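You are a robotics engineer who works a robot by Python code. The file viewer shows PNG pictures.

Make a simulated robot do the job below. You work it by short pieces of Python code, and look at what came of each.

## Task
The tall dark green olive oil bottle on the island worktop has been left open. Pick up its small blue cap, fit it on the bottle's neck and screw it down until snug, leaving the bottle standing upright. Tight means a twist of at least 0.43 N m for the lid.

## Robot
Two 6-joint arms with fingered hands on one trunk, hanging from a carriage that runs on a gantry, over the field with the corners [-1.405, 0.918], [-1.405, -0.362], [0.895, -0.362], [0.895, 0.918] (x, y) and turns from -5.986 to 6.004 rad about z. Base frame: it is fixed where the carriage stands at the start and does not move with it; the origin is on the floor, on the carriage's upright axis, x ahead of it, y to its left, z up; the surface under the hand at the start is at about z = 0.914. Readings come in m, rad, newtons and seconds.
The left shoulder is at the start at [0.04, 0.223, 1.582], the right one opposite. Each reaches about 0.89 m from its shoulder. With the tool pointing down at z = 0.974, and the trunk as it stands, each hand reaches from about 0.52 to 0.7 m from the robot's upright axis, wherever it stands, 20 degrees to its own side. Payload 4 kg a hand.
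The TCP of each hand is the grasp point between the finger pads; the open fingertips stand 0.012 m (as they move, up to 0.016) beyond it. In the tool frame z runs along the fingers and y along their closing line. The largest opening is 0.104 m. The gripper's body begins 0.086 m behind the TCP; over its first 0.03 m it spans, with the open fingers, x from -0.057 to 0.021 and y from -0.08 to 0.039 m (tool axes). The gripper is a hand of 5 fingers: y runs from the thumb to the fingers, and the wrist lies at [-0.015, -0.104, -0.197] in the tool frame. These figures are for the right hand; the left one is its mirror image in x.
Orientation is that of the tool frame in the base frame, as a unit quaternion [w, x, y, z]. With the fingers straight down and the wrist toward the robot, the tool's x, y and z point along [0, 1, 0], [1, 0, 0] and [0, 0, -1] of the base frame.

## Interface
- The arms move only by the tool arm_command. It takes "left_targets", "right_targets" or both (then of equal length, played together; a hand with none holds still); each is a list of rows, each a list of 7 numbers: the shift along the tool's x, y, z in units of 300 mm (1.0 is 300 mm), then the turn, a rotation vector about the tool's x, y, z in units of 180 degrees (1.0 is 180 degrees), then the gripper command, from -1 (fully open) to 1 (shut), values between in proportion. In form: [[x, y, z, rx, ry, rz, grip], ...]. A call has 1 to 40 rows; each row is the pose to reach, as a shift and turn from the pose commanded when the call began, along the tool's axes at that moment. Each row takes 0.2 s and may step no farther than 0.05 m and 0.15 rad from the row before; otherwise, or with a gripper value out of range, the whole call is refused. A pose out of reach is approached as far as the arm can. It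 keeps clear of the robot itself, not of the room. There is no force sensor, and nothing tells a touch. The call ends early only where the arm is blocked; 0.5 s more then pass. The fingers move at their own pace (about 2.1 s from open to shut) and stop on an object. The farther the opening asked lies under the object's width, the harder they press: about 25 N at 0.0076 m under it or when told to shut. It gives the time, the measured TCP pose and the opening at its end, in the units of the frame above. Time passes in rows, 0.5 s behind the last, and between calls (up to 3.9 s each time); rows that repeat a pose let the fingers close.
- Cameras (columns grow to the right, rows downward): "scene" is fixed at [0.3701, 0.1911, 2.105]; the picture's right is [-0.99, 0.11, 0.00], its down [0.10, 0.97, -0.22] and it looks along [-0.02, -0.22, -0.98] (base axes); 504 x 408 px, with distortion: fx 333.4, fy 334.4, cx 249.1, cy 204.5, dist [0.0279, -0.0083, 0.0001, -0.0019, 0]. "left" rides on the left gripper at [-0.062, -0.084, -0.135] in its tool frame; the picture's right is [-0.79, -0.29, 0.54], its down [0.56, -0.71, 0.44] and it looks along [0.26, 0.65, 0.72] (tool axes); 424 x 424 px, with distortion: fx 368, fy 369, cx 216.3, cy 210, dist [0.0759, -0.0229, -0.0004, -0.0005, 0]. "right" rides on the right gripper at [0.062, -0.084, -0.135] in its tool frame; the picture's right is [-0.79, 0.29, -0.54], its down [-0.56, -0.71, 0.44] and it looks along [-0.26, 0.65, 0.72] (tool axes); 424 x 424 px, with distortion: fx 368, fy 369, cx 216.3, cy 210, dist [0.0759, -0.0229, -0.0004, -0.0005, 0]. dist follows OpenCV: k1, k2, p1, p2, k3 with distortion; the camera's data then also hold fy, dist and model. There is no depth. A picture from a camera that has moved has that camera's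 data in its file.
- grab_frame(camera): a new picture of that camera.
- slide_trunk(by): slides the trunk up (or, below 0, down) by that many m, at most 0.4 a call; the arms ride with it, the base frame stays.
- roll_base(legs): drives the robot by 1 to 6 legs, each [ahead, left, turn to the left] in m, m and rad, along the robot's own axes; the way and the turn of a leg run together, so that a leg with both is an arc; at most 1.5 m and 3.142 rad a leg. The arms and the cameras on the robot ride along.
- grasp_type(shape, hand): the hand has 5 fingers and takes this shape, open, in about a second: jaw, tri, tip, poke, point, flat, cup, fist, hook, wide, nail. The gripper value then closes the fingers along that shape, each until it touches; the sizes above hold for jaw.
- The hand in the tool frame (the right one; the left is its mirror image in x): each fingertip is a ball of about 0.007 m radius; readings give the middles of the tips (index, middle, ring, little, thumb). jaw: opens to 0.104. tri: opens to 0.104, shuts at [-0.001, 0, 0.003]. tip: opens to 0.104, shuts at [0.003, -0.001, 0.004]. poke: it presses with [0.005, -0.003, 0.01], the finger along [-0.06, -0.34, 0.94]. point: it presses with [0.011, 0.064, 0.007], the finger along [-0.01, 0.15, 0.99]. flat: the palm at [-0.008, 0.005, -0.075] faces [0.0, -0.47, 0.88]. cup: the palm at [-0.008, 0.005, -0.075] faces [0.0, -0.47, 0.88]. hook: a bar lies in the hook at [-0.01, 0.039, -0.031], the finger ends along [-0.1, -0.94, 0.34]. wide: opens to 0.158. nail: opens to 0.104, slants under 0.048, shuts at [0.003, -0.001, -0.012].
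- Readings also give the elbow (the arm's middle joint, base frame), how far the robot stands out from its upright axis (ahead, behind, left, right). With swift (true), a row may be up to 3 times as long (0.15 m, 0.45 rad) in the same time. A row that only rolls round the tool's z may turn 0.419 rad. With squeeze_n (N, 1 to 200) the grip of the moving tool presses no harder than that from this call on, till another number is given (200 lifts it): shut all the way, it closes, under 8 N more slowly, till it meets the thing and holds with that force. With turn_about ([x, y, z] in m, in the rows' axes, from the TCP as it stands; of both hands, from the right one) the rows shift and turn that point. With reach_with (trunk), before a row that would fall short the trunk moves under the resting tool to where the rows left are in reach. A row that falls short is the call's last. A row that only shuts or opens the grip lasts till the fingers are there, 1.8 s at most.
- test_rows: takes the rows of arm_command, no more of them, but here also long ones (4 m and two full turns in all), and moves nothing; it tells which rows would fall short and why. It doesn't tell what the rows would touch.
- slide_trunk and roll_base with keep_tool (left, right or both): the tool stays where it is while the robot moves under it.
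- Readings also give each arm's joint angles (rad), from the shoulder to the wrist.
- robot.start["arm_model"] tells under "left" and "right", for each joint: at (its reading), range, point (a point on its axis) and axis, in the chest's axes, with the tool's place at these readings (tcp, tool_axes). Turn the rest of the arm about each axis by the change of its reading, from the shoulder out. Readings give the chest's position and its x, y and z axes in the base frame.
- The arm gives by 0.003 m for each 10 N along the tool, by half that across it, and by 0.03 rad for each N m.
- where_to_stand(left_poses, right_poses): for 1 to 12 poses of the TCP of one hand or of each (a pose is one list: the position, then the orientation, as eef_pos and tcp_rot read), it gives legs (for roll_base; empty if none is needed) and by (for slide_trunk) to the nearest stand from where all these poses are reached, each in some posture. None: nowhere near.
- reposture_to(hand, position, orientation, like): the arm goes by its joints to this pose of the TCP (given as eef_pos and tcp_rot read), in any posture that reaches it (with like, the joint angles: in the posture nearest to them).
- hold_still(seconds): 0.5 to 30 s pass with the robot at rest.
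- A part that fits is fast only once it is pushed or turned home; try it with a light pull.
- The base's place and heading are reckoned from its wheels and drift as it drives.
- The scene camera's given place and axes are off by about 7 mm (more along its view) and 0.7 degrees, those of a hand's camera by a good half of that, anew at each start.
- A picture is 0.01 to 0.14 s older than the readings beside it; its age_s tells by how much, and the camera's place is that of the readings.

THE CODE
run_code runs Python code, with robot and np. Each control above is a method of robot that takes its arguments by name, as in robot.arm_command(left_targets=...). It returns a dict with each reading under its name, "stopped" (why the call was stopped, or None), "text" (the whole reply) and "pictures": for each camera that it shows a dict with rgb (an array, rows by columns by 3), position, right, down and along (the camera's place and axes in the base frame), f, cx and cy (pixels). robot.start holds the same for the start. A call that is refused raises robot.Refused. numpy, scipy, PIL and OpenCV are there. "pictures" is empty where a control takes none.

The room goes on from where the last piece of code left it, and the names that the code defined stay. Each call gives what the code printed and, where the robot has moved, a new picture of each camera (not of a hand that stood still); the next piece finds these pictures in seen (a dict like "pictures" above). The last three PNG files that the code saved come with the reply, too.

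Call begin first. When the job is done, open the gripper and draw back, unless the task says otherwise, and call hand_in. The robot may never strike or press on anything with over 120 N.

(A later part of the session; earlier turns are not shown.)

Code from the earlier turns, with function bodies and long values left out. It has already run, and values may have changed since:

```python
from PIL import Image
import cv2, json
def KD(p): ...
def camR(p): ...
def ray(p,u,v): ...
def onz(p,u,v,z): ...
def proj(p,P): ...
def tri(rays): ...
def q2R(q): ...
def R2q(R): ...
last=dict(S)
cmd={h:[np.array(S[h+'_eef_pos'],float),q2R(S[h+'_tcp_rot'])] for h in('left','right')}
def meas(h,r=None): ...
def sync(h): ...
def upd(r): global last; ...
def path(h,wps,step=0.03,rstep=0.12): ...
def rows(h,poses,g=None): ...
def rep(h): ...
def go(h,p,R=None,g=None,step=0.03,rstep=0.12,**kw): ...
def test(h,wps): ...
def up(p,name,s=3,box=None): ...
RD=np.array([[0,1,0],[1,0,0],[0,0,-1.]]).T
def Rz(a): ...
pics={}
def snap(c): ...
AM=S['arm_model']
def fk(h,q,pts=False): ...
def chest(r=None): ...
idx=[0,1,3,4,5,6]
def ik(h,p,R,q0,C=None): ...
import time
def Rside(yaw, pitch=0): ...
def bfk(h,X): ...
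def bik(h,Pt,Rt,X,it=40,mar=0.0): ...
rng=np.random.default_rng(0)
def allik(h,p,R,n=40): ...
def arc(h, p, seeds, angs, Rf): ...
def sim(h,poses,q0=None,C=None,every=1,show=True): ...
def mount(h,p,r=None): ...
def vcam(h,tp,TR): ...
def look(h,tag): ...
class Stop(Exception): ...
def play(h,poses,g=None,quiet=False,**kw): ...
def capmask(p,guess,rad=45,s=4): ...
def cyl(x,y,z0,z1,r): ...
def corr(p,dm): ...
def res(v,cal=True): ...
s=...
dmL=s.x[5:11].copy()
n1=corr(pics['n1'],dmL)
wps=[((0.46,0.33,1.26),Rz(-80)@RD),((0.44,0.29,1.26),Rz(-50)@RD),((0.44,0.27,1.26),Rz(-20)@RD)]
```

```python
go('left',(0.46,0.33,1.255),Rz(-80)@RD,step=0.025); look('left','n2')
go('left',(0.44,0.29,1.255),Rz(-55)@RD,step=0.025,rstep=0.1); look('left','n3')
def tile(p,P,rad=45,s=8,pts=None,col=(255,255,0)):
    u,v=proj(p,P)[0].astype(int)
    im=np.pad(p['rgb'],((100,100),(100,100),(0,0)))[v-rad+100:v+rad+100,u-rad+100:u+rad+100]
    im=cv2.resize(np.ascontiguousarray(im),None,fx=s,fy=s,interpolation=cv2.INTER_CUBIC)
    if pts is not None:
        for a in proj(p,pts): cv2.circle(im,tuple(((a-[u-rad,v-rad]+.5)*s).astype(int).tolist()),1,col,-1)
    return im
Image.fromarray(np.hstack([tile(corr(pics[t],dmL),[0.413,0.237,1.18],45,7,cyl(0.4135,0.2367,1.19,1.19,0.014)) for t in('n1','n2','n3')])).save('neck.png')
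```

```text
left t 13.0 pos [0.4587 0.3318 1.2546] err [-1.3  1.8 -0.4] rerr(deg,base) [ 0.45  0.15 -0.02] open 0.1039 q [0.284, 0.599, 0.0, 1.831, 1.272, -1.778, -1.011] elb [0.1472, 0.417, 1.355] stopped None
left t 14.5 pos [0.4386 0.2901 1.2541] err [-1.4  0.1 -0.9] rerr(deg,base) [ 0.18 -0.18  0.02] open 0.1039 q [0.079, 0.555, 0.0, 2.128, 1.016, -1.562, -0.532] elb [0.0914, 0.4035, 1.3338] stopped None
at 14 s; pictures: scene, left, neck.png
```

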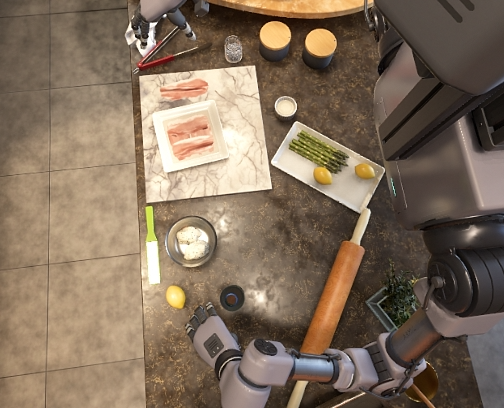

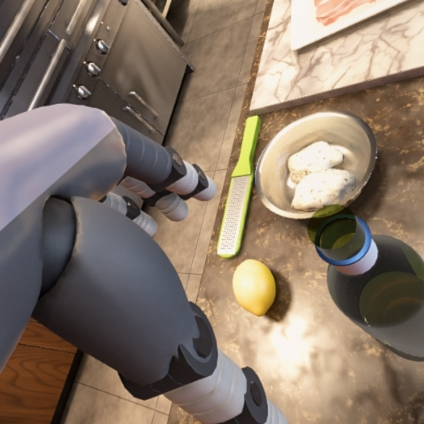

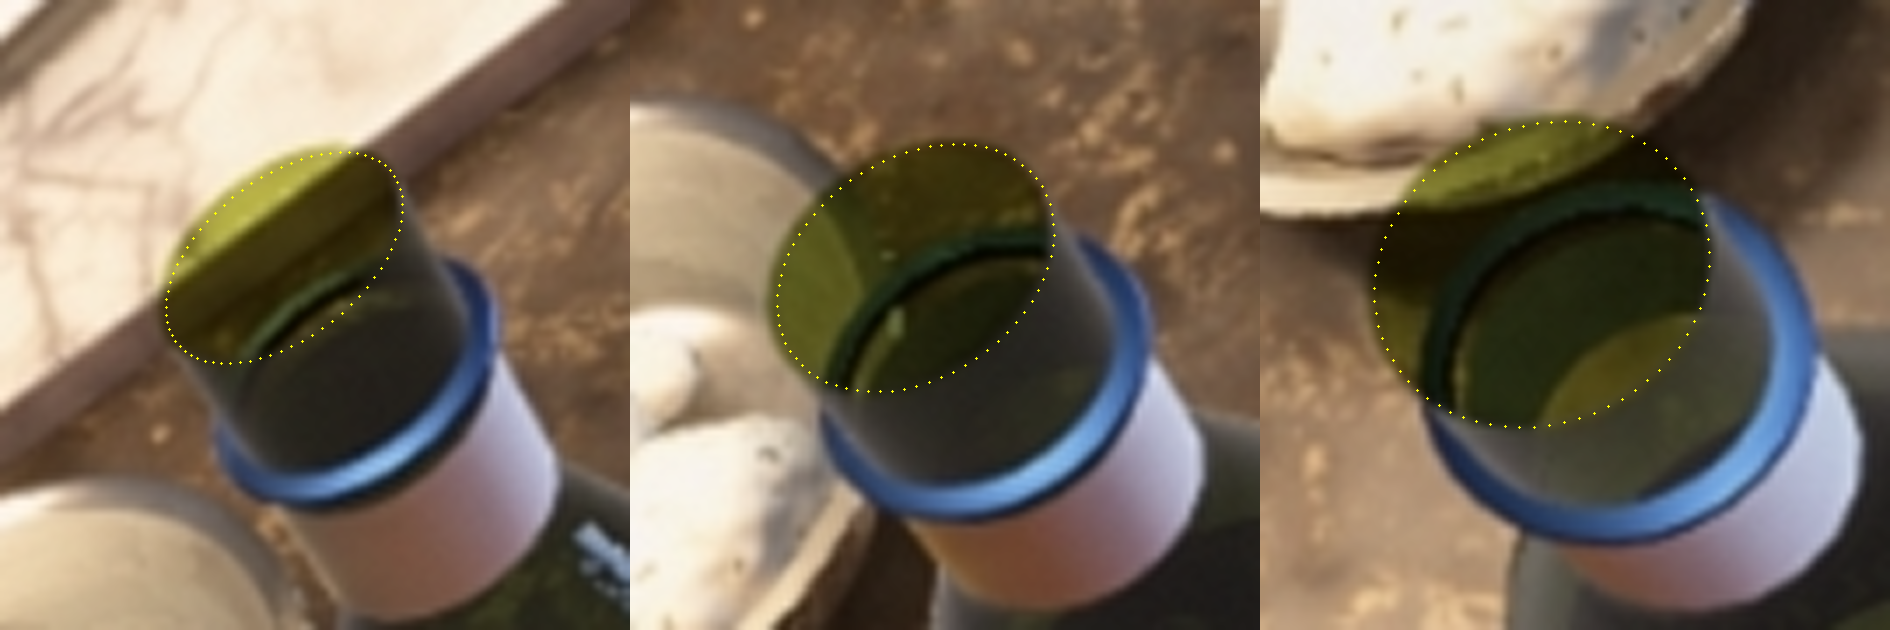

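```python
wps=[((0.50,0.38,1.25),Rz(-50)@RD),((0.50,0.385,1.08),Rz(-40)@RD)]
sim('left',path('left',wps),every=2)
play('left',path('left',wps,0.025,0.1))
r=upd(robot.grasp_type(shape='tri',hand='left')); print(r['left_fingertips'],r['left_opening'])
def setgrip(h,g,n=1,**kw):
    r=play(h,[(cmd[h][0],cmd[h][1])]*n,g,quiet=True,**kw); print(h,'g',g,'open',r[h+'_opening'],r[h+'_fingertips']); return r
for g in (-0.1,0.15,0.36): setgrip('left',g,2)
```

```text
0 [0.455 0.312 1.254] q [ 0.11  0.6   2.05  1.06 -1.53 -0.55] e 0.0000 elb [0.1  0.42 1.34] wr [0.41 0.41 1.45]
2 [0.485 0.358 1.251] q [ 0.19  0.66  1.88  1.12 -1.48 -0.61] e 0.0000 elb [0.12 0.43 1.36] wr [0.43 0.45 1.45]
4 [0.5   0.381 1.222] q [ 0.21  0.63  1.75  1.08 -1.43 -0.69] e 0.0000 elb [0.13 0.43 1.36] wr [0.44 0.47 1.42]
6 [0.5   0.382 1.165] q [ 0.18  0.56  1.64  1.   -1.33 -0.75] e 0.0000 elb [0.12 0.41 1.34] wr [0.44 0.47 1.36]
8 [0.5   0.384 1.108] q [ 0.17  0.48  1.5   0.94 -1.21 -0.82] e 0.0000 elb [0.12 0.38 1.33] wr [0.43 0.46 1.31]
9 [0.5   0.385 1.08 ] q [ 0.18  0.45  1.41  0.92 -1.15 -0.86] e 0.0000 elb [0.12 0.37 1.32] wr [0.43 0.46 1.28]
left t 17.4 pos [0.4992 0.3828 1.0783] err [-0.8 -2.2 -1.7] rerr(deg,base) [-0.05  0.1  -0.1 ] open 0.1039 q [0.18, 0.45, 0.0, 1.405, 0.922, -1.154, -0.866] elb [0.1239, 0.3749, 1.3223] stopped None
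[[-0.0109, 0.0583, 0.0033], [0.0105, 0.0592, 0.0042], [0.0262, -0.0073, -0.0518], [0.0426, -0.0113, -0.0557], [-0.0002, -0.0588, 0.0017]] 0.104
left g -0.1 open 0.0561 [[-0.0087, 0.0359, 0.0038], [0.0094, 0.035, 0.0043], [0.0264, -0.007, -0.0558], [0.0421, -0.0103, -0.0622], [-0.0003, -0.0357, 0.0037]]
left g 0.15 open 0.041 [[-0.0078, 0.0279, 0.0036], [0.0096, 0.028, 0.0036], [0.0264, -0.007, -0.0558], [0.0421, -0.0103, -0.0622], [0.0003, -0.0269, 0.003]]
left g 0.36 open 0.0322 [[-0.0083, 0.0239, 0.005], [0.0097, 0.0241, 0.0034], [0.0264, -0.007, -0.0558], [0.0421, -0.0103, -0.0622], [-0.0004, -0.0252, 0.0033]]
at 22 s; pictures: scene, left
```

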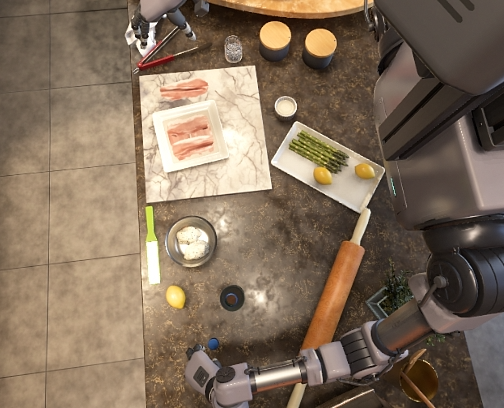

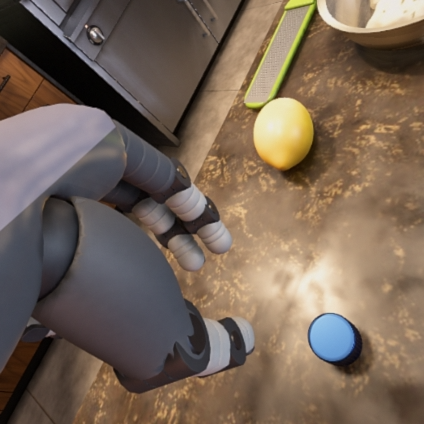

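```python
p=look('left','t1'); tp,TR=meas('left'); F=np.array(last['left_fingertips'])[[0,1,4]]
def overlay(p,pts,name,s=3,circ=None,box=None):
    im=cv2.resize(p['rgb'],None,fx=s,fy=s,interpolation=cv2.INTER_CUBIC)
    if pts is not None:
        for a in proj(p,pts): cv2.circle(im,tuple(((a+.5)*s).astype(int).tolist()),1,(255,255,0),-1)
    if circ is not None:
        for P in circ:
            a=proj(p,P)[0]; rr=0.007/((P-p['position'])@p['along'])*p['f']
            cv2.circle(im,tuple(((a+.5)*s).astype(int).tolist()),int(rr*s),(255,0,0),1)
    if box: im=im[box[1]*s:box[3]*s,box[0]*s:box[2]*s]
    Image.fromarray(im).save(name)
overlay(corr(p,dmL),cyl(0.4953,0.3799,0.9138,0.9327,0.0168),'t1.png',4,F@TR.T+tp,(130,180,400,400))
setgrip('left',-0.1,2)
c0=cmd['left'][0].copy()
r=upd(robot.slide_trunk(by=-0.03)); cmd['left'][0]=c0+[0,0,-0.03]; sync('right'); rep('left')
go('left',(0.496,0.3795,0.965),Rz(-40)@RD,step=0.015)
p=look('left','t2'); tp,TR=meas('left'); F=np.array(last['left_fingertips'])[[0,1,4]]
overlay(corr(p,dmL),cyl(0.4953,0.3799,0.9138,0.9327,0.0168),'t2.png',4,F@TR.T+tp,(130,180,400,424))
```

```text
left g -0.1 open 0.0549 [[-0.0095, 0.0356, 0.0038], [0.0096, 0.0357, 0.0043], [0.0264, -0.007, -0.0558], [0.0421, -0.0103, -0.0622], [-0.0007, -0.0362, 0.0027]]
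left t 24.5 pos [0.4993 0.3853 1.0477] err [-0.7  0.3 -2.3] rerr(deg,base) [-0.05  0.1  -0.1 ] open 0.0549 q [0.176, 0.45, 0.0, 1.405, 0.922, -1.152, -0.869] elb [0.1255, 0.3718, 1.2943] stopped None
left t 26.2 pos [0.4938 0.3783 0.9631] err [-2.2 -1.2 -1.9] rerr(deg,base) [-0.05  0.1  -0.1 ] open 0.0552 q [0.264, 0.361, 0.0, 1.049, 0.948, -0.99, -1.121] elb [0.1522, 0.3449, 1.2912] stopped None
at 26 s; pictures: scene, right, left, t1.png, t2.png
```

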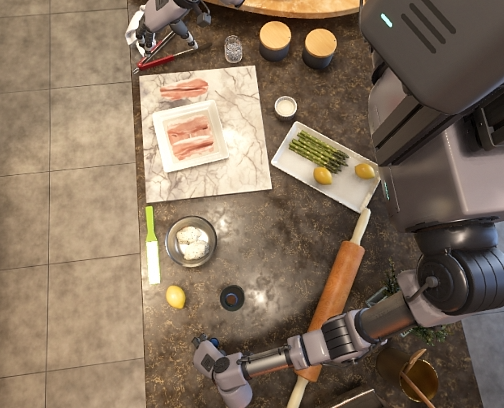

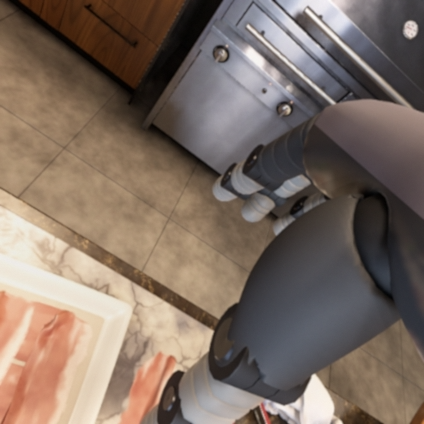

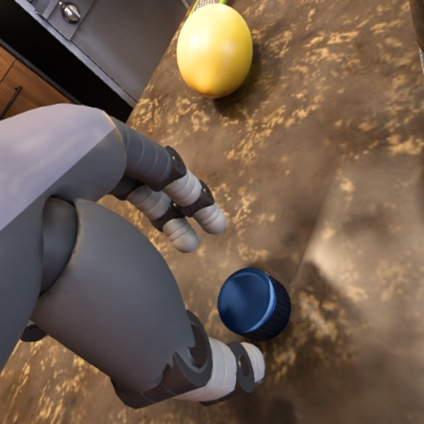

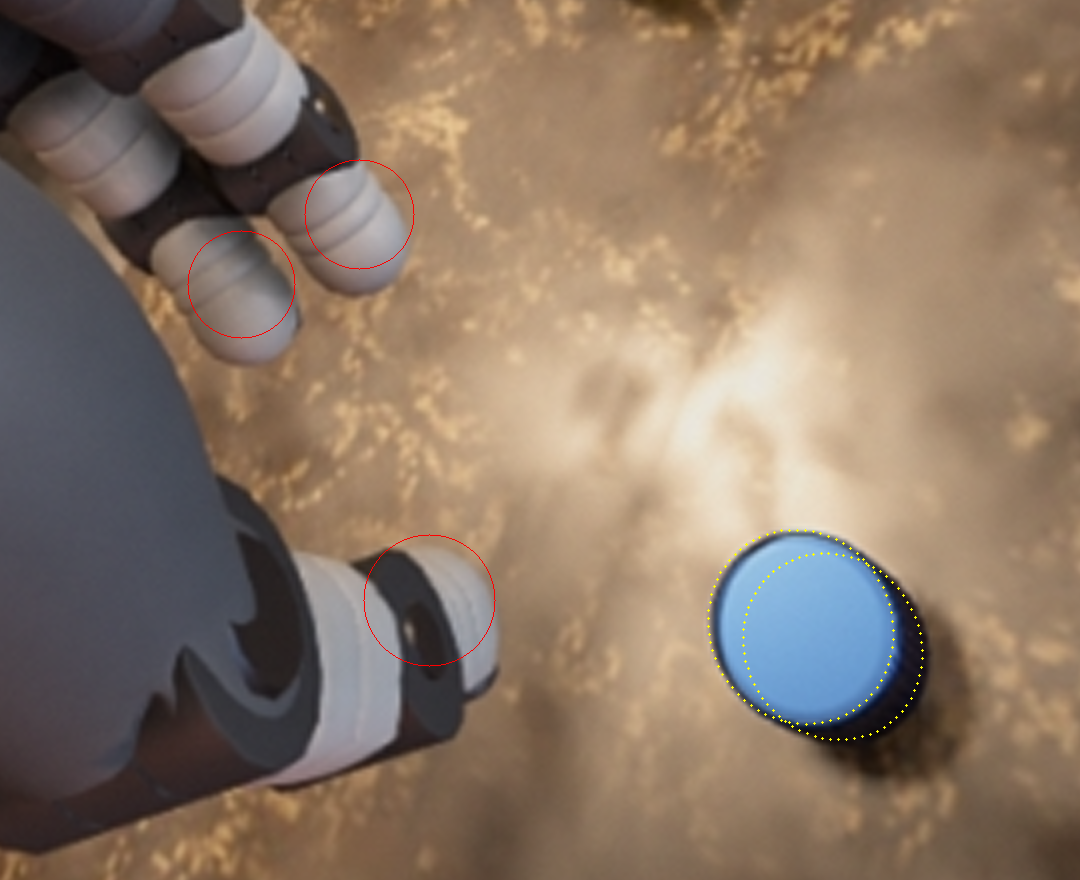

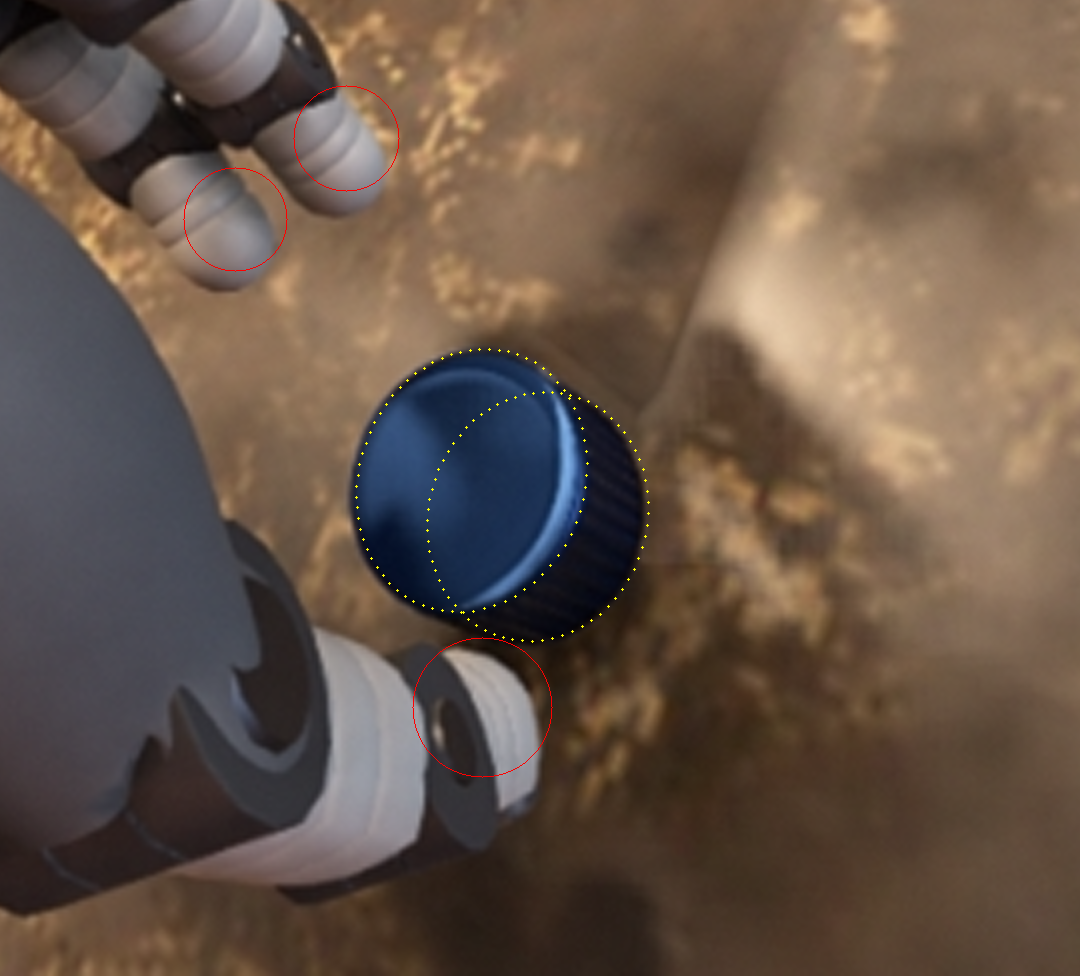

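```python
go('left',(0.4975,0.3807,0.9300),Rz(-40)@RD,step=0.008)
p=look('left','t3'); tp,TR=meas('left'); F=np.array(last['left_fingertips'])[[0,1,4]]
overlay(corr(p,dmL),cyl(0.4953,0.3799,0.9138,0.9327,0.0168),'t2.png',4,F@TR.T+tp,(130,180,330,424))
```

```text
left t 27.5 pos [0.4954 0.3792 0.9281] err [-2.1 -1.5 -1.9] rerr(deg,base) [-0.05  0.1  -0.1 ] open 0.0552 q [0.37, 0.335, 0.0, 0.785, 1.009, -0.909, -1.299] elb [0.1859, 0.333, 1.3024] stopped None
at 28 s; pictures: scene, left, t2.png
```

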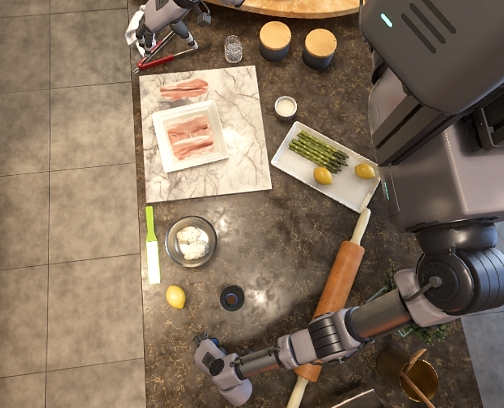

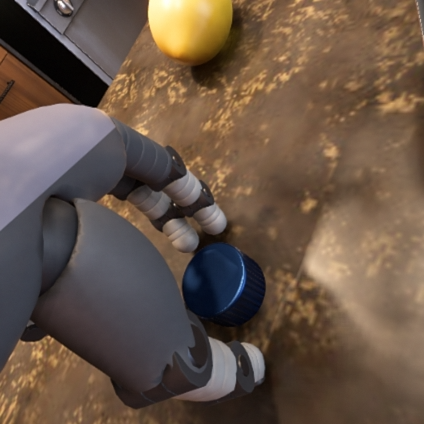

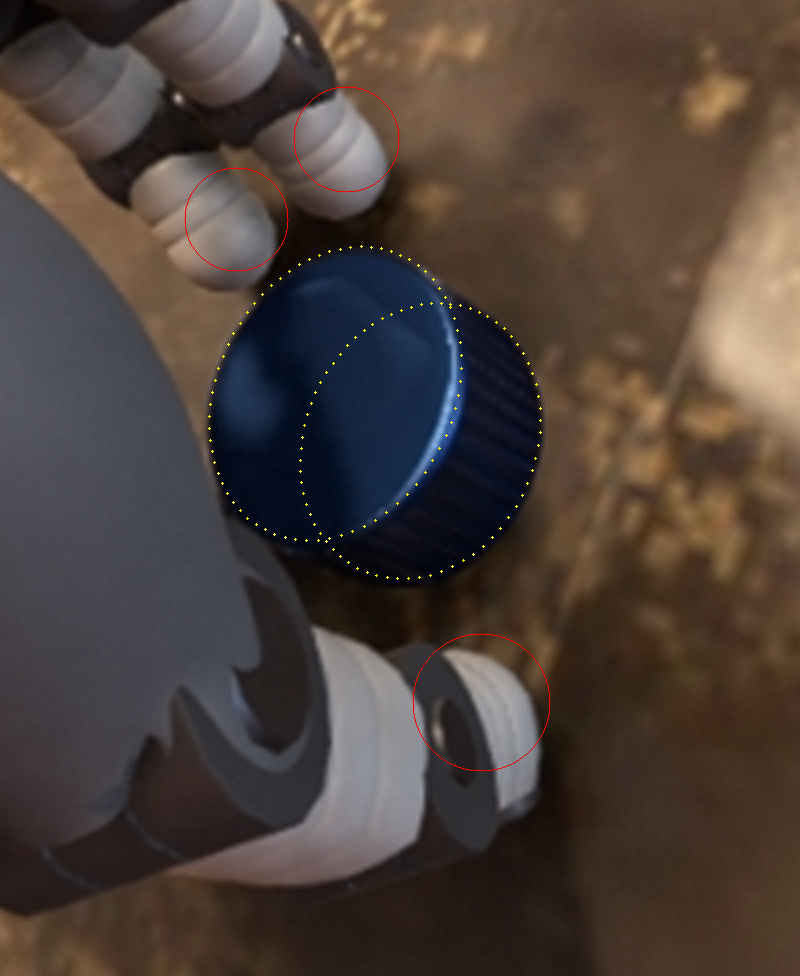

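```python
setgrip('left',0.2,2)
setgrip('left',1.0,3,squeeze_n=12); rep('left')
p=look('left','t4'); tp,TR=meas('left'); F=np.array(last['left_fingertips'])[[0,1,4]]
overlay(corr(p,dmL),cyl(0.4953,0.3799,0.9138,0.9327,0.0168),'t2.png',4,F@TR.T+tp,(130,180,330,424))
```

```text
left g 0.2 open 0.0418 [[-0.0088, 0.0281, 0.0036], [0.0102, 0.0277, 0.0048], [0.0264, -0.0073, -0.0547], [0.0421, -0.0103, -0.0622], [-0.0001, -0.0295, 0.0032]]
left g 1.0 open 0.0273 [[-0.0075, 0.0201, 0.0036], [0.01, 0.0174, 0.0025], [0.0261, -0.0073, -0.0602], [0.0421, -0.01, -0.065], [0.0002, -0.0243, 0.0023]]
left t 30.2 pos [0.4953 0.3795 0.9281] err [-2.2 -1.2 -1.9] rerr(deg,base) [-0.05  0.1  -0.1 ] open 0.0273 q [0.37, 0.335, 0.0, 0.787, 1.007, -0.909, -1.297] elb [0.1859, 0.333, 1.3024] stopped None
at 30 s; pictures: scene, left, t2.png
```

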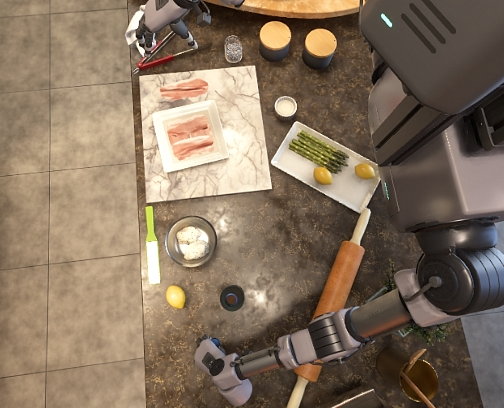

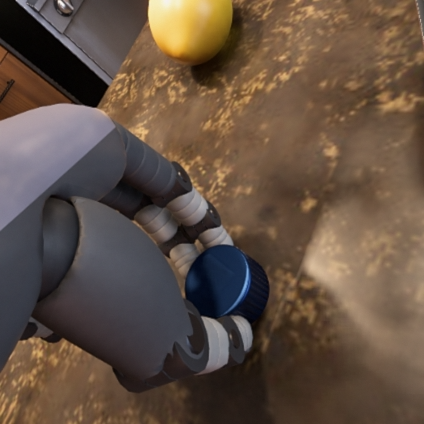

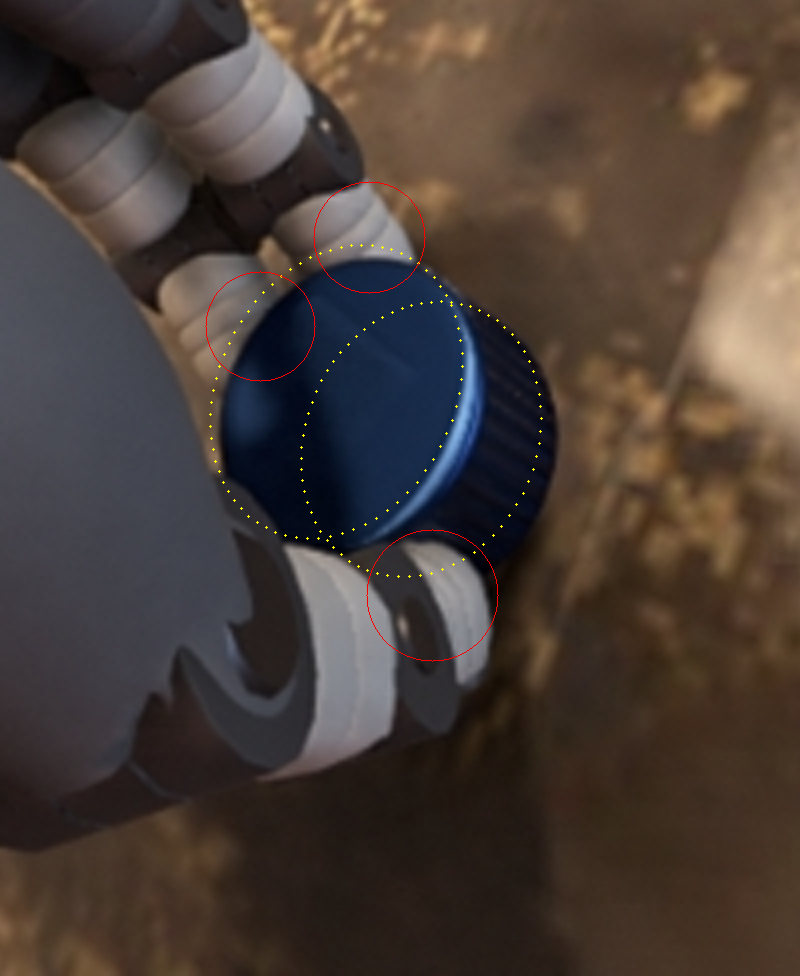

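```python
go('left',(0.4975,0.3807,0.97),Rz(-40)@RD,step=0.008)
look('left','t5')
go('left',(0.505,0.385,1.10),Rz(-40)@RD,step=0.025)
c0=cmd['left'][0].copy()
r=upd(robot.slide_trunk(by=0.028)); cmd['left'][0]=c0+[0,0,0.028]; sync('right'); rep('left')
go('left',(0.52,0.385,1.27),Rz(-60)@RD,step=0.025)
p=look('left','t6'); print(last['left_fingertips'])
up(pics['t4'],'t4.png',4,(130,180,330,424));up(p,'t6.png',4,(130,180,330,424))
```

```text
left t 31.7 pos [0.4948 0.3804 0.9687] err [-2.7 -0.3 -1.3] rerr(deg,base) [ 0.01  0.26 -0.1 ] open 0.0251 q [0.262, 0.368, 0.0, 1.07, 0.944, -1.002, -1.105] elb [0.1506, 0.3487, 1.2922] stopped None
left t 33.4 pos [0.504  0.3837 1.1005] err [-1.  -1.3  0.5] rerr(deg,base) [0.21 0.1  0.05] open 0.025 q [0.171, 0.503, 0.0, 1.557, 0.925, -1.239, -0.745] elb [0.1179, 0.3886, 1.3014] stopped None
left t 34.4 pos [0.5042 0.3847 1.1273] err [-0.8 -0.3 -0.7] rerr(deg,base) [ 0.06  0.15 -0.2 ] open 0.0248 q [0.173, 0.503, 0.0, 1.555, 0.927, -1.241, -0.745] elb [0.1207, 0.3878, 1.3284] stopped None
left t 36.1 pos [0.5179 0.3859 1.2723] err [-2.1  0.9  2.3] rerr(deg,base) [ 0.36 -0.02 -0.09] open 0.0248 q [0.393, 0.644, 0.0, 1.672, 1.192, -1.635, -0.836] elb [0.1705, 0.431, 1.3749] stopped None
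[[-0.0066, 0.0195, 0.005], [0.0103, 0.018, 0.0043], [0.0267, -0.0044, -0.0657], [0.0428, -0.0062, -0.0715], [0.0014, -0.0224, 0.0029]]
at 36 s; pictures: scene, right, left, t4.png, t6.png
```

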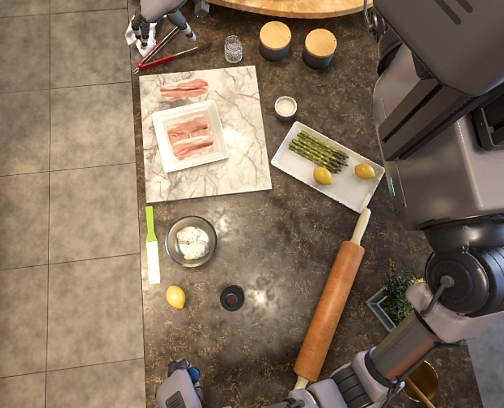

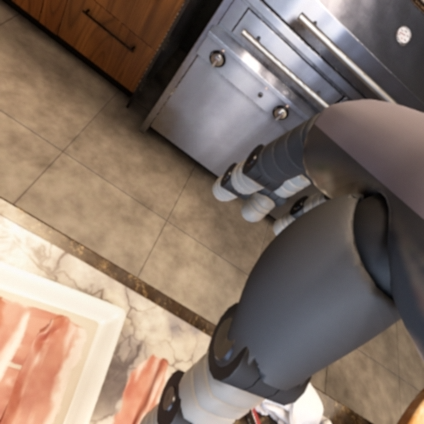

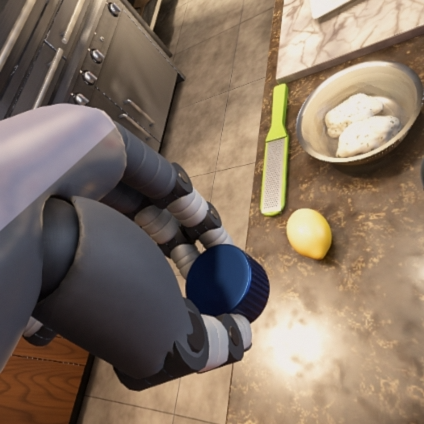

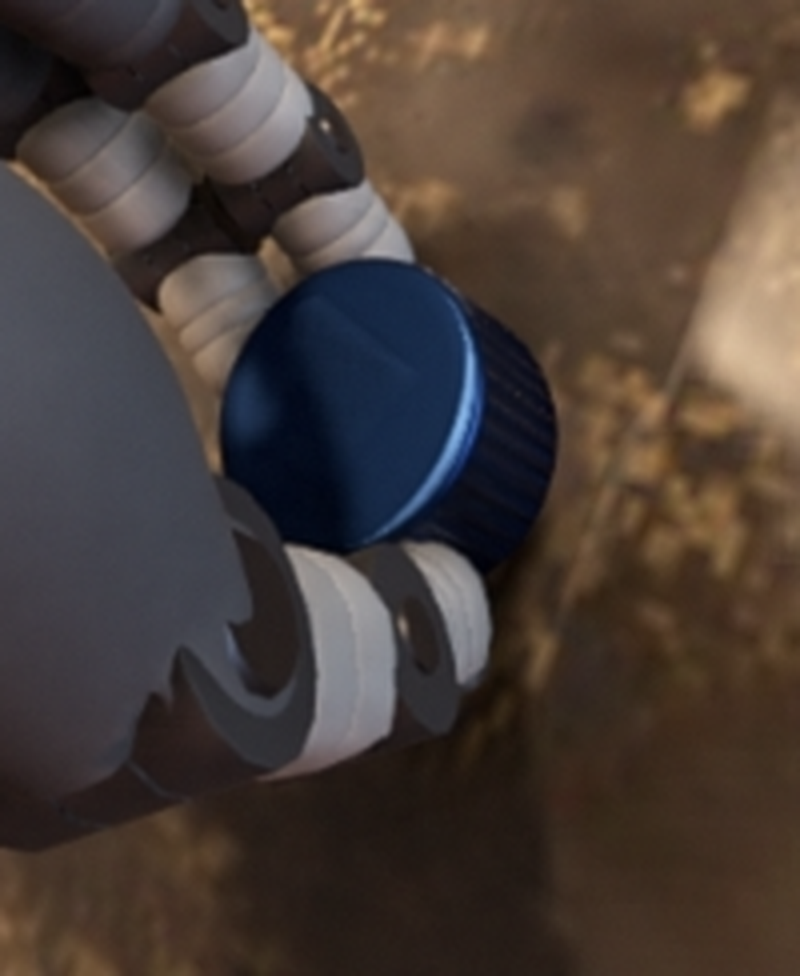

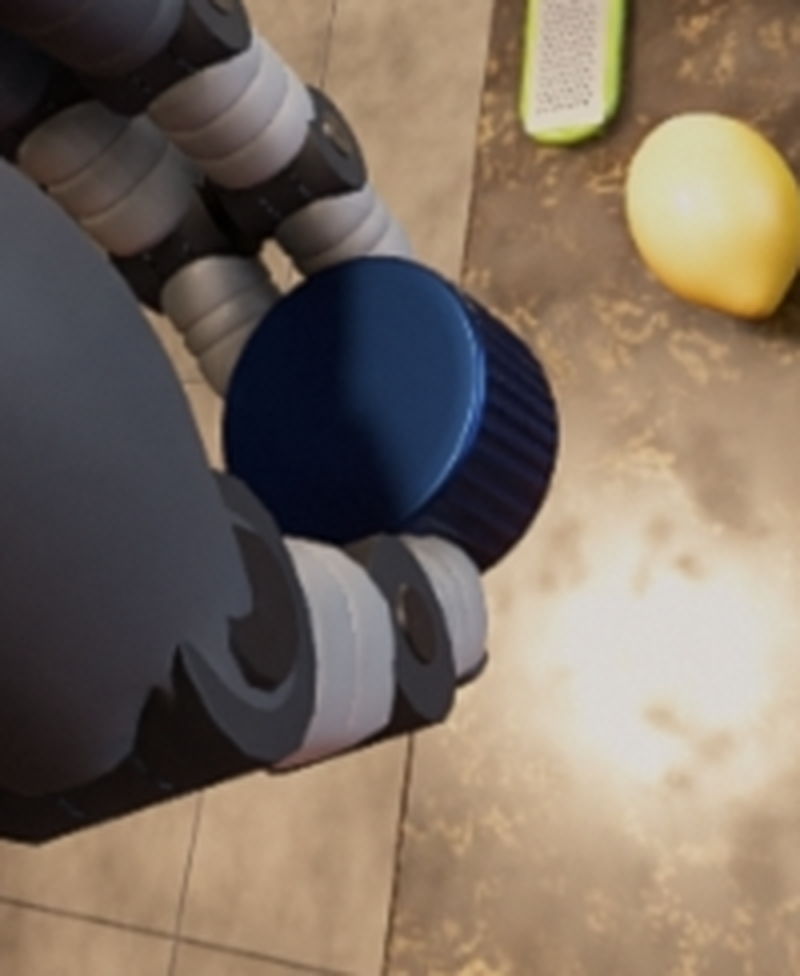

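```python
BX=np.array([0.4135,0.2367])
pts=np.vstack([cyl(*BX,z,z,r)[:72] for z,r in[(0.914,0.035),(1.0,0.035),(1.05,0.035),(1.1,0.035),(1.172,0.0175),(1.191,0.014)]])
overlay(corr(pics['n1'],dmL),pts,'prof.png',5,None,(240,40,424,270))
t=time.time()
grid=[(cz,bx,by) for cz in(1.46,1.52,1.58) for bx in(0.52,0.56,0.60,0.64) for by in(0.04,0.08,0.12,0.16)]
Pg=np.array([[bx,by,1.19-cz] for cz,bx,by in grid]);N=len(grid)
ok={};Q={}
X0,e,_=bik('left',Pg,np.tile(Rz(-60)@RD,(N,1,1)),np.tile([0.45,0.0,1.6,0.5,-1.7,-0.9],(N,1)),40,mar=0.05)
lim=np.zeros((N,2))
for k,sg in enumerate((-1,1)):
    X=X0.copy(); alive=e<5e-4; lim[:,k]=np.where(alive,-60,np.nan)
    for a in range(5,150,5):
        X2,e2,_=bik('left',Pg,np.tile(Rz(-60+sg*a)@RD,(N,1,1)),X,10,mar=0.05)
        alive=alive&(e2<5e-4)&(np.abs(X2-X).max(1)<0.3); X=X2; lim[alive,k]=-60+sg*a
for i,(cz,bx,by) in enumerate(grid):
    if not lim[i,1]-lim[i,0]>=60: continue
    opts=[(yaw,pi) for pi in(0,15,30) for yaw in(45,60,75,90)]; n=10
    rg=np.array(AM['right']['range'])[idx]
    Rt=np.repeat(np.array([Rside(*o) for o in opts]),n,0)
    X,e2,_=bik('right',np.tile([bx,by,1.04-cz],(len(Rt),1)),Rt,rng.uniform(rg[:,0],rg[:,1],(len(Rt),6)),45,mar=0.08)
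    good=((e2<5e-4)&(X[:,2]>0.45)).reshape(-1,n).any(1)
    print(grid[i],lim[i],[o for o,g in zip(opts,good) if g])
print(time.time()-t)
```

```text
(1.46, 0.6, 0.16) [-70.   0.] [(90, 0)]
(1.46, 0.64, 0.04) [-110.  -50.] [(60, 0), (75, 0), (90, 0), (75, 15), (90, 15), (60, 30), (90, 30)]
(1.46, 0.64, 0.08) [-110.  -30.] [(60, 0), (75, 0), (75, 15), (90, 15), (90, 30)]
(1.46, 0.64, 0.12) [-100.  -10.] [(75, 0), (90, 15)]
(1.46, 0.64, 0.16) [-90.  15.] [(75, 0)]
(1.52, 0.56, 0.16) [-75.  -5.] [(75, 0)]
(1.52, 0.6, 0.04) [-130.  -60.] [(60, 0), (75, 0), (45, 15), (75, 15), (90, 15), (75, 30), (90, 30)]
(1.52, 0.6, 0.08) [-100.  -40.] [(60, 0), (75, 0), (75, 15), (90, 15), (75, 30), (90, 30)]
(1.52, 0.6, 0.12) [-90. -20.] [(60, 0), (90, 30)]
(1.52, 0.6, 0.16) [-90.   5.] [(90, 15)]
(1.52, 0.64, 0.04) [-105.  -45.] [(60, 0), (60, 15), (75, 15), (45, 30), (75, 30), (90, 30)]
(1.52, 0.64, 0.08) [-105.  -30.] [(75, 15), (75, 30), (90, 30)]
(1.52, 0.64, 0.12) [-105.   -5.] [(75, 15)]
(1.52, 0.64, 0.16) [-110.   20.] []
(1.58, 0.52, 0.16) [-85. -10.] [(90, 15)]
(1.58, 0.56, 0.12) [-95. -25.] [(60, 15), (75, 15), (90, 30)]
(1.58, 0.56, 0.16) [-95.   0.] [(75, 15)]
(1.58, 0.6, 0.04) [-120.  -55.] [(60, 15), (75, 15), (45, 30), (75, 30), (90, 30)]
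(1.58, 0.6, 0.08) [-120.  -35.] [(60, 15), (75, 30), (90, 30)]
(1.58, 0.6, 0.12) [-125.  -15.] [(90, 30)]
(1.58, 0.6, 0.16) [-125.   10.] []
(1.58, 0.64, 0.08) [-100.  -20.] [(75, 30)]
(1.58, 0.64, 0.12) [-100.    0.] []
(1.58, 0.64, 0.16) [-100.   35.] []
5.519567966461182
at 36 s; pictures: prof.png
```

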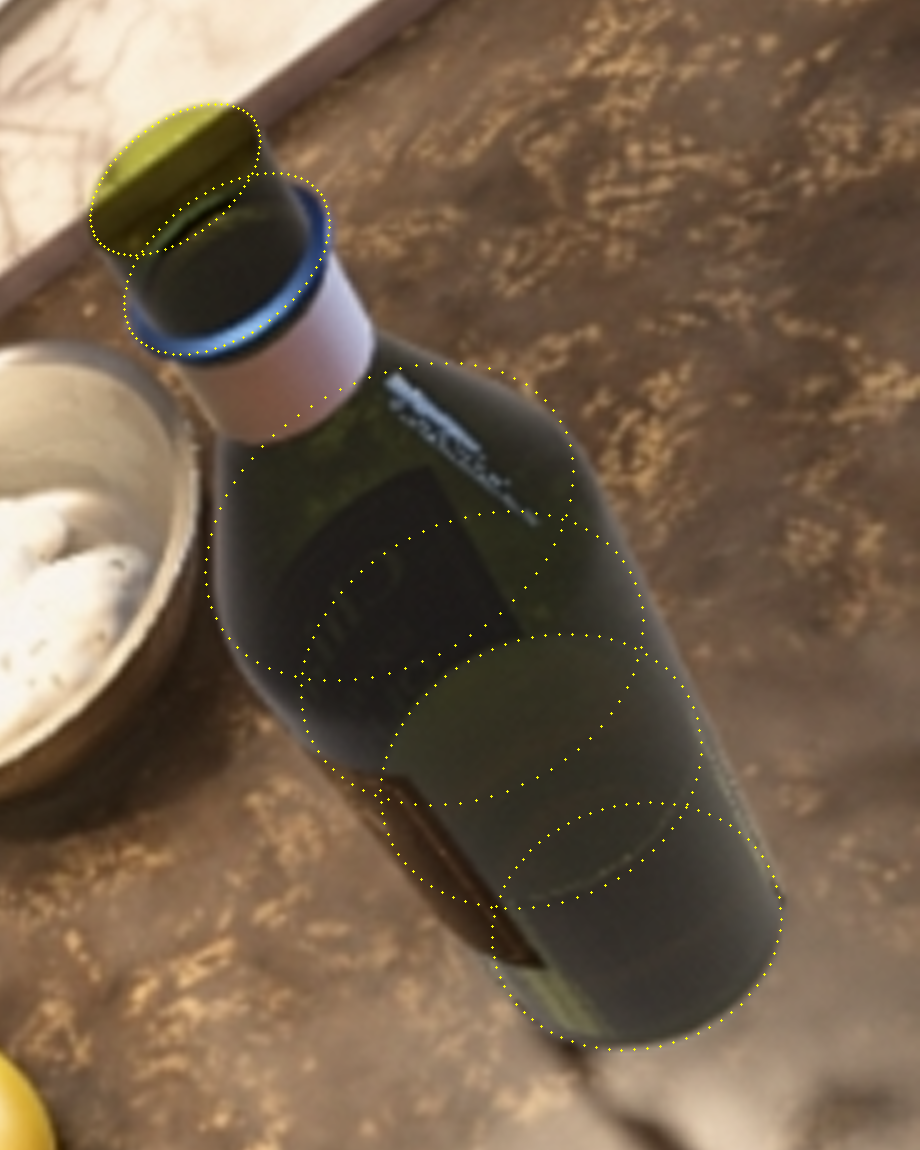

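```python
for cz,bx,by in[(1.56,0.58,0.09),(1.55,0.60,0.10),(1.58,0.57,0.11)]:
    print('stand',cz,bx,by)
    C=(np.array([0,0,cz]),np.eye(3))
    o=sim('left',[(np.array([bx,by,1.19]),Rz(-60)@RD)]*2+[(np.array([bx,by,1.19]),Rz(a)@RD) for a in list(range(-60,-111,-10))+list(range(-100,-9,10))],[0.45,0,0,1.6,0.5,-1.7,-0.9],C,show=False)
    for a,(x,e,P) in zip(range(-110,-9,10),o[7:]): print('  L',a,x.round(2),'%.4f'%e,P[2].round(2))
    for yaw in(55,70,85):
        for pi in(10,20):
            print('  R',yaw,pi,[(x.round(2).tolist(),(P[2]+[0,0,cz]).round(2).tolist()) for x,P in allik('right',np.array([bx,by,1.045-cz]),Rside(yaw,pi),60)])
```

```text
stand 1.56 0.58 0.09
  L -110 [ 0.84 -0.17  1.05  0.57 -1.98 -1.58] 0.0000 [0.31 0.17 1.35]
  L -100 [ 0.77 -0.16  1.18  0.57 -1.94 -1.42] 0.0000 [0.3  0.17 1.34]
  L -90 [ 0.71 -0.17  1.29  0.54 -1.88 -1.26] 0.0000 [0.28 0.17 1.32]
  L -80 [ 0.65 -0.18  1.39  0.49 -1.82 -1.12] 0.0000 [0.27 0.16 1.31]
  L -70 [ 0.6  -0.2   1.47  0.42 -1.76 -0.99] 0.0000 [0.25 0.15 1.3 ]
  L -60 [ 0.55 -0.23  1.53  0.32 -1.7  -0.86] 0.0000 [0.24 0.14 1.29]
  L -50 [ 0.51 -0.27  1.58  0.21 -1.63 -0.73] 0.0000 [0.23 0.13 1.28]
  L -40 [ 0.47 -0.32  1.62  0.08 -1.57 -0.61] 0.0000 [0.22 0.12 1.28]
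  L -30 [ 0.44 -0.37  1.63 -0.06 -1.5  -0.48] 0.0000 [0.2  0.1  1.28]
  L -20 [ 0.41 -0.4   1.63 -0.2  -1.43 -0.34] 0.0105 [0.2  0.09 1.28]
  L -10 [ 0.4  -0.4   1.62 -0.36 -1.37 -0.18] 0.0409 [0.19 0.09 1.28]
  R 55 10 [([0.23, -0.28, 0.86, 2.51, -0.33, -1.38], [0.14, -0.13, 1.24])]
  R 55 20 []
  R 70 10 [([0.28, -0.26, 0.93, 1.72, -0.44, -0.62], [0.16, -0.13, 1.25]), ([0.36, -0.34, 0.46, -0.73, 0.57, 1.71], [0.18, -0.11, 1.27])]
  R 70 20 [([0.22, -0.37, 1.1, 1.0, -0.37, -0.11], [0.14, -0.1, 1.25]), ([0.26, -0.36, 0.68, -1.06, 0.35, 1.91], [0.15, -0.1, 1.26])]
  R 85 10 [([0.47, -0.19, 0.67, 1.69, -0.7, -0.6], [0.22, -0.16, 1.27]), ([0.74, -0.15, 0.1, 2.05, -0.81, -1.02], [0.29, -0.17, 1.33])]
  R 85 20 [([0.35, -0.27, 0.96, 1.17, -0.63, -0.24], [0.18, -0.13, 1.26]), ([0.42, -0.25, 0.47, -1.32, 0.6, 2.14], [0.2, -0.14, 1.27])]
stand 1.55 0.6 0.1
  L -110 [ 0.93 -0.14  0.91  0.59 -1.95 -1.61] 0.0000 [0.33 0.17 1.37]
  L -100 [ 0.85 -0.13  1.06  0.59 -1.91 -1.44] 0.0000 [0.32 0.18 1.35]
  L -90 [ 0.78 -0.14  1.19  0.57 -1.86 -1.28] 0.0000 [0.3  0.18 1.33]
  L -80 [ 0.72 -0.15  1.3   0.53 -1.8  -1.13] 0.0000 [0.29 0.17 1.31]
  L -70 [ 0.66 -0.17  1.39  0.46 -1.74 -0.99] 0.0000 [0.27 0.17 1.3 ]
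  L -60 [ 0.61 -0.19  1.46  0.36 -1.69 -0.85] 0.0000 [0.26 0.16 1.29]
  L -50 [ 0.57 -0.23  1.52  0.25 -1.63 -0.72] 0.0000 [0.25 0.14 1.28]
  L -40 [ 0.53 -0.27  1.56  0.12 -1.57 -0.59] 0.0000 [0.23 0.13 1.28]
  L -30 [ 0.5  -0.32  1.58 -0.01 -1.5  -0.45] 0.0000 [0.22 0.11 1.28]
  L -20 [ 0.48 -0.37  1.58 -0.16 -1.44 -0.31] 0.0000 [0.21 0.1  1.28]
  L -10 [ 0.46 -0.4   1.57 -0.31 -1.39 -0.16] 0.0098 [0.21 0.09 1.28]
  R 55 10 [([0.31, -0.28, 0.76, 2.61, -0.34, -1.47], [0.17, -0.13, 1.24])]
  R 55 20 []
  R 70 10 [([0.45, -0.36, 0.36, -0.66, 0.57, 1.65], [0.21, -0.1, 1.27]), ([0.35, -0.27, 0.85, 1.76, -0.42, -0.65], [0.18, -0.13, 1.25])]
  R 70 20 [([0.29, -0.38, 1.03, 0.98, -0.35, -0.08], [0.16, -0.1, 1.25]), ([0.34, -0.37, 0.61, -1.0, 0.33, 1.86], [0.17, -0.1, 1.26])]
  R 85 10 []
  R 85 20 [([0.43, -0.27, 0.87, 1.18, -0.61, -0.25], [0.21, -0.13, 1.26]), ([0.51, -0.26, 0.34, -1.25, 0.59, 2.08], [0.23, -0.13, 1.27])]
stand 1.58 0.57 0.11
  L -110 [ 0.78 -0.13  1.09  0.59 -1.99 -1.6 ] 0.0000 [0.3  0.18 1.36]
  L -100 [ 0.72 -0.13  1.21  0.59 -1.93 -1.44] 0.0000 [0.29 0.18 1.34]
  L -90 [ 0.66 -0.13  1.32  0.57 -1.87 -1.29] 0.0000 [0.27 0.18 1.33]
  L -80 [ 0.6  -0.14  1.41  0.53 -1.81 -1.15] 0.0000 [0.26 0.18 1.32]
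  L -70 [ 0.55 -0.15  1.49  0.46 -1.74 -1.01] 0.0000 [0.24 0.17 1.31]
  L -60 [ 0.5  -0.18  1.56  0.37 -1.68 -0.88] 0.0000 [0.23 0.16 1.3 ]
  L -50 [ 0.46 -0.22  1.61  0.26 -1.61 -0.75] 0.0000 [0.22 0.15 1.29]
  L -40 [ 0.42 -0.27  1.65  0.13 -1.55 -0.62] 0.0000 [0.2  0.13 1.29]
  L -30 [ 0.39 -0.32  1.66 -0.   -1.48 -0.49] 0.0000 [0.19 0.12 1.29]
  L -20 [ 0.36 -0.37  1.66 -0.15 -1.42 -0.35] 0.0000 [0.18 0.1  1.29]
  L -10 [ 0.35 -0.4   1.65 -0.3  -1.36 -0.2 ] 0.0106 [0.18 0.09 1.29]
  R 55 10 [([0.34, -0.28, 0.52, 2.81, -0.53, -1.68], [0.18, -0.13, 1.28])]
  R 55 20 [([0.17, -0.39, 1.02, 1.83, -0.09, -0.91], [0.12, -0.09, 1.27])]
  R 70 10 [([0.36, -0.25, 0.69, 2.07, -0.49, -0.98], [0.19, -0.14, 1.28]), ([0.66, -0.21, 0.03, 2.52, -0.75, -1.43], [0.27, -0.15, 1.33])]
  R 70 20 [([0.3, -0.39, 0.56, -0.82, 0.37, 1.64], [0.16, -0.09, 1.29]), ([0.24, -0.37, 1.0, 1.21, -0.33, -0.32], [0.15, -0.1, 1.28])]
  R 85 10 []
  R 85 20 [([0.39, -0.28, 0.83, 1.29, -0.59, -0.4], [0.19, -0.13, 1.28]), ([0.48, -0.29, 0.27, -1.11, 0.61, 1.9], [0.22, -0.13, 1.3])]
at 36 s; pictures: none, as the robot has not moved
```

```python
wps=[((0.58,0.32,1.28),Rz(-60)@RD),((0.60,0.22,1.28),Rz(-60)@RD)]
sim('left',path('left',wps),every=2)
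play('left',path('left',wps,0.025,0.1))
r=upd(robot.roll_base(legs=[[-0.043,-0.140,0],[0,0,0.52]])); print(r['text'])
sync('left');sync('right')
```

```text
0 [0.54  0.363 1.273] q [ 0.47  0.54  1.62  1.09 -1.69 -0.85] e 0.0000 elb [0.2  0.4  1.37] wr [0.5  0.46 1.47]
2 [0.58 0.32 1.28] q [ 0.6   0.37  1.51  0.92 -1.73 -0.87] e 0.0000 elb [0.25 0.35 1.37] wr [0.54 0.42 1.48]
4 [0.59 0.27 1.28] q [ 0.61  0.24  1.52  0.79 -1.75 -0.85] e 0.0000 elb [0.26 0.3  1.36] wr [0.55 0.37 1.48]
6 [0.6  0.22 1.28] q [ 0.63  0.1   1.51  0.66 -1.76 -0.84] e 0.0000 elb [0.27 0.26 1.36] wr [0.56 0.32 1.48]
left t 38.4 pos [0.6002 0.2196 1.279 ] err [ 0.2 -0.4 -1. ] rerr(deg,base) [ 0.39 -0.13  0.13] open 0.026 q [0.635, 0.103, 0.0, 1.51, 0.654, -1.756, -0.84] elb [0.2667, 0.2579, 1.3624] stopped None
time: 41.3
left_eef_pos: [0.3698, 0.347, 1.2804]
left_tcp_rot: [-0.003, 0.867, 0.499, 0.0]
left_opening: 0.026
left_shape: tri
left_fingertips: [[-0.0068, 0.02, 0.0044], [0.0103, 0.018, 0.0043], [0.0267, -0.0044, -0.0657], [0.0428, -0.0062, -0.0715], [-0.0006, -0.022, 0.0017]]
left_joint angles: [0.635, 0.105, 0.0, 1.51, 0.658, -1.756, -0.84]
left_elbow: [0.0609, 0.216, 1.3615]
right_eef_pos: [0.5712, -0.2348, 1.4174]
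right_tcp_rot: [0.0, 0.502, 0.865, 0.0]
right_opening: 0.1037
right_shape: jaw
right_fingertips: [[0.0102, 0.0582, 0.003], [-0.009, 0.059, 0.003], [-0.032, 0.0589, 0.0002], [-0.0551, 0.0544, -0.018], [0.0004, -0.0592, 0.0029]]
right_joint angles: [-0.375, 1.986, 0.0, 2.253, 0.908, -0.653, 1.255]
right_elbow: [0.3272, -0.5484, 1.7369]
trunk travel left (down, up): [-0.793, 0.007]
robot x, y, heading: [-0.0436, -0.1414, 0.52]
stands out: [0.666, 0.094, 0.367, 0.618]
chest position: [-0.0419, -0.1418, 1.6213]
chest axes: [[0.868, 0.4966, 0.0], [-0.4966, 0.868, 0.0], [0.0, 0.0, 1.0]]
at 41 s; pictures: scene, right, left
```

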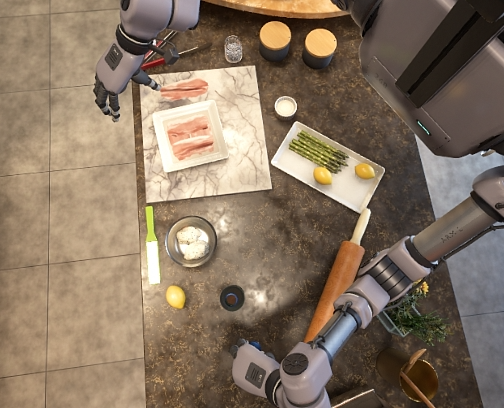

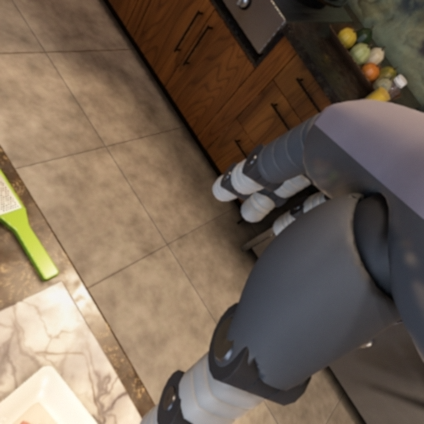

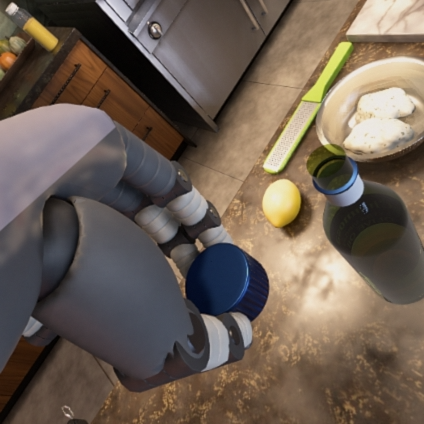

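```python
p=seen['left']; p['tcp']=meas('left'); pics['m0']=p
neckpts=lambda c,zt=1.191:np.vstack([cyl(c[0],c[1],z,z,r)[:72] for z,r in[(zt-0.0205,0.0175),(zt,0.014)]])
Image.fromarray(tile(corr(p,dmL),[*BX,1.18],45,9,neckpts(BX))).save('neck.png')
C=(chest()[0]-[0,0,0.05],chest()[1])
RG=Rside(108,12); PG=np.array([*BX,1.045])
save=[c.copy() for c in cmd['right']]
cmd['right']=[PG,RG]
back=path('right',[(PG,RG),(PG-0.11*RG[:,2],RG),(PG-0.16*RG[:,2]+[0.02,-0.03,0.05],RG),(np.array([0.52,-0.05,1.22]),Rside(95,15))])
cmd['right']=save
o=sim('right',back,[0.38,-0.23,0,0.8,1.7,-0.55,-0.62],C)
```

```text
0 [0.414 0.237 1.045] q [ 0.43 -0.23  0.7   1.74 -0.56 -0.68] e 0.0000 elb [ 0.21 -0.17  1.28] wr [0.37 0.02 1.07]
1 [0.422 0.211 1.051] q [ 0.33 -0.21  0.9   1.57 -0.57 -0.48] e 0.0000 elb [ 0.19 -0.18  1.26] wr [ 0.38 -0.01  1.08]
2 [0.43  0.186 1.056] q [ 0.27 -0.19  1.03  1.48 -0.6  -0.36] e 0.0000 elb [ 0.18 -0.2   1.25] wr [ 0.39 -0.03  1.08]
3 [0.438 0.16  1.062] q [ 0.22 -0.15  1.13  1.44 -0.63 -0.27] e 0.0000 elb [ 0.17 -0.22  1.25] wr [ 0.4  -0.06  1.09]
4 [0.447 0.134 1.068] q [ 0.18 -0.11  1.21  1.42 -0.66 -0.2 ] e 0.0000 elb [ 0.16 -0.24  1.24] wr [ 0.41 -0.08  1.09]
5 [0.456 0.115 1.083] q [ 0.15 -0.08  1.31  1.37 -0.68 -0.11] e 0.0000 elb [ 0.16 -0.25  1.24] wr [ 0.42 -0.1   1.11]
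6 [0.464 0.096 1.098] q [ 0.12 -0.04  1.39  1.34 -0.7  -0.02] e 0.0000 elb [ 0.16 -0.27  1.23] wr [ 0.43 -0.12  1.12]
7 [0.473 0.077 1.113] q [ 0.1  -0.    1.46  1.32 -0.72  0.06] e 0.0000 elb [ 0.16 -0.28  1.23] wr [ 0.43 -0.14  1.14]
8 [0.482 0.058 1.128] q [ 0.08  0.04  1.53  1.31 -0.74  0.13] e 0.0000 elb [ 0.16 -0.3   1.23] wr [ 0.44 -0.16  1.15]
9 [0.489 0.036 1.147] q [ 0.04  0.07  1.64  1.24 -0.71  0.25] e 0.0000 elb [ 0.15 -0.32  1.23] wr [ 0.44 -0.18  1.18]
10 [0.497 0.015 1.165] q [-0.    0.11  1.74  1.17 -0.69  0.37] e 0.0000 elb [ 0.15 -0.33  1.23] wr [ 0.44 -0.2   1.2 ]
11 [ 0.505 -0.007  1.183] q [-0.04  0.15  1.82  1.09 -0.66  0.49] e 0.0000 elb [ 0.14 -0.35  1.23] wr [ 0.44 -0.22  1.22]
12 [ 0.512 -0.028  1.202] q [-0.07  0.19  1.9   1.01 -0.64  0.62] e 0.0000 elb [ 0.14 -0.37  1.23] wr [ 0.43 -0.24  1.24]
13 [ 0.52 -0.05  1.22] q [-0.1   0.25  1.96  0.93 -0.62  0.75] e 0.0000 elb [ 0.14 -0.39  1.24] wr [ 0.43 -0.25  1.26]
at 41 s; pictures: neck.png
```

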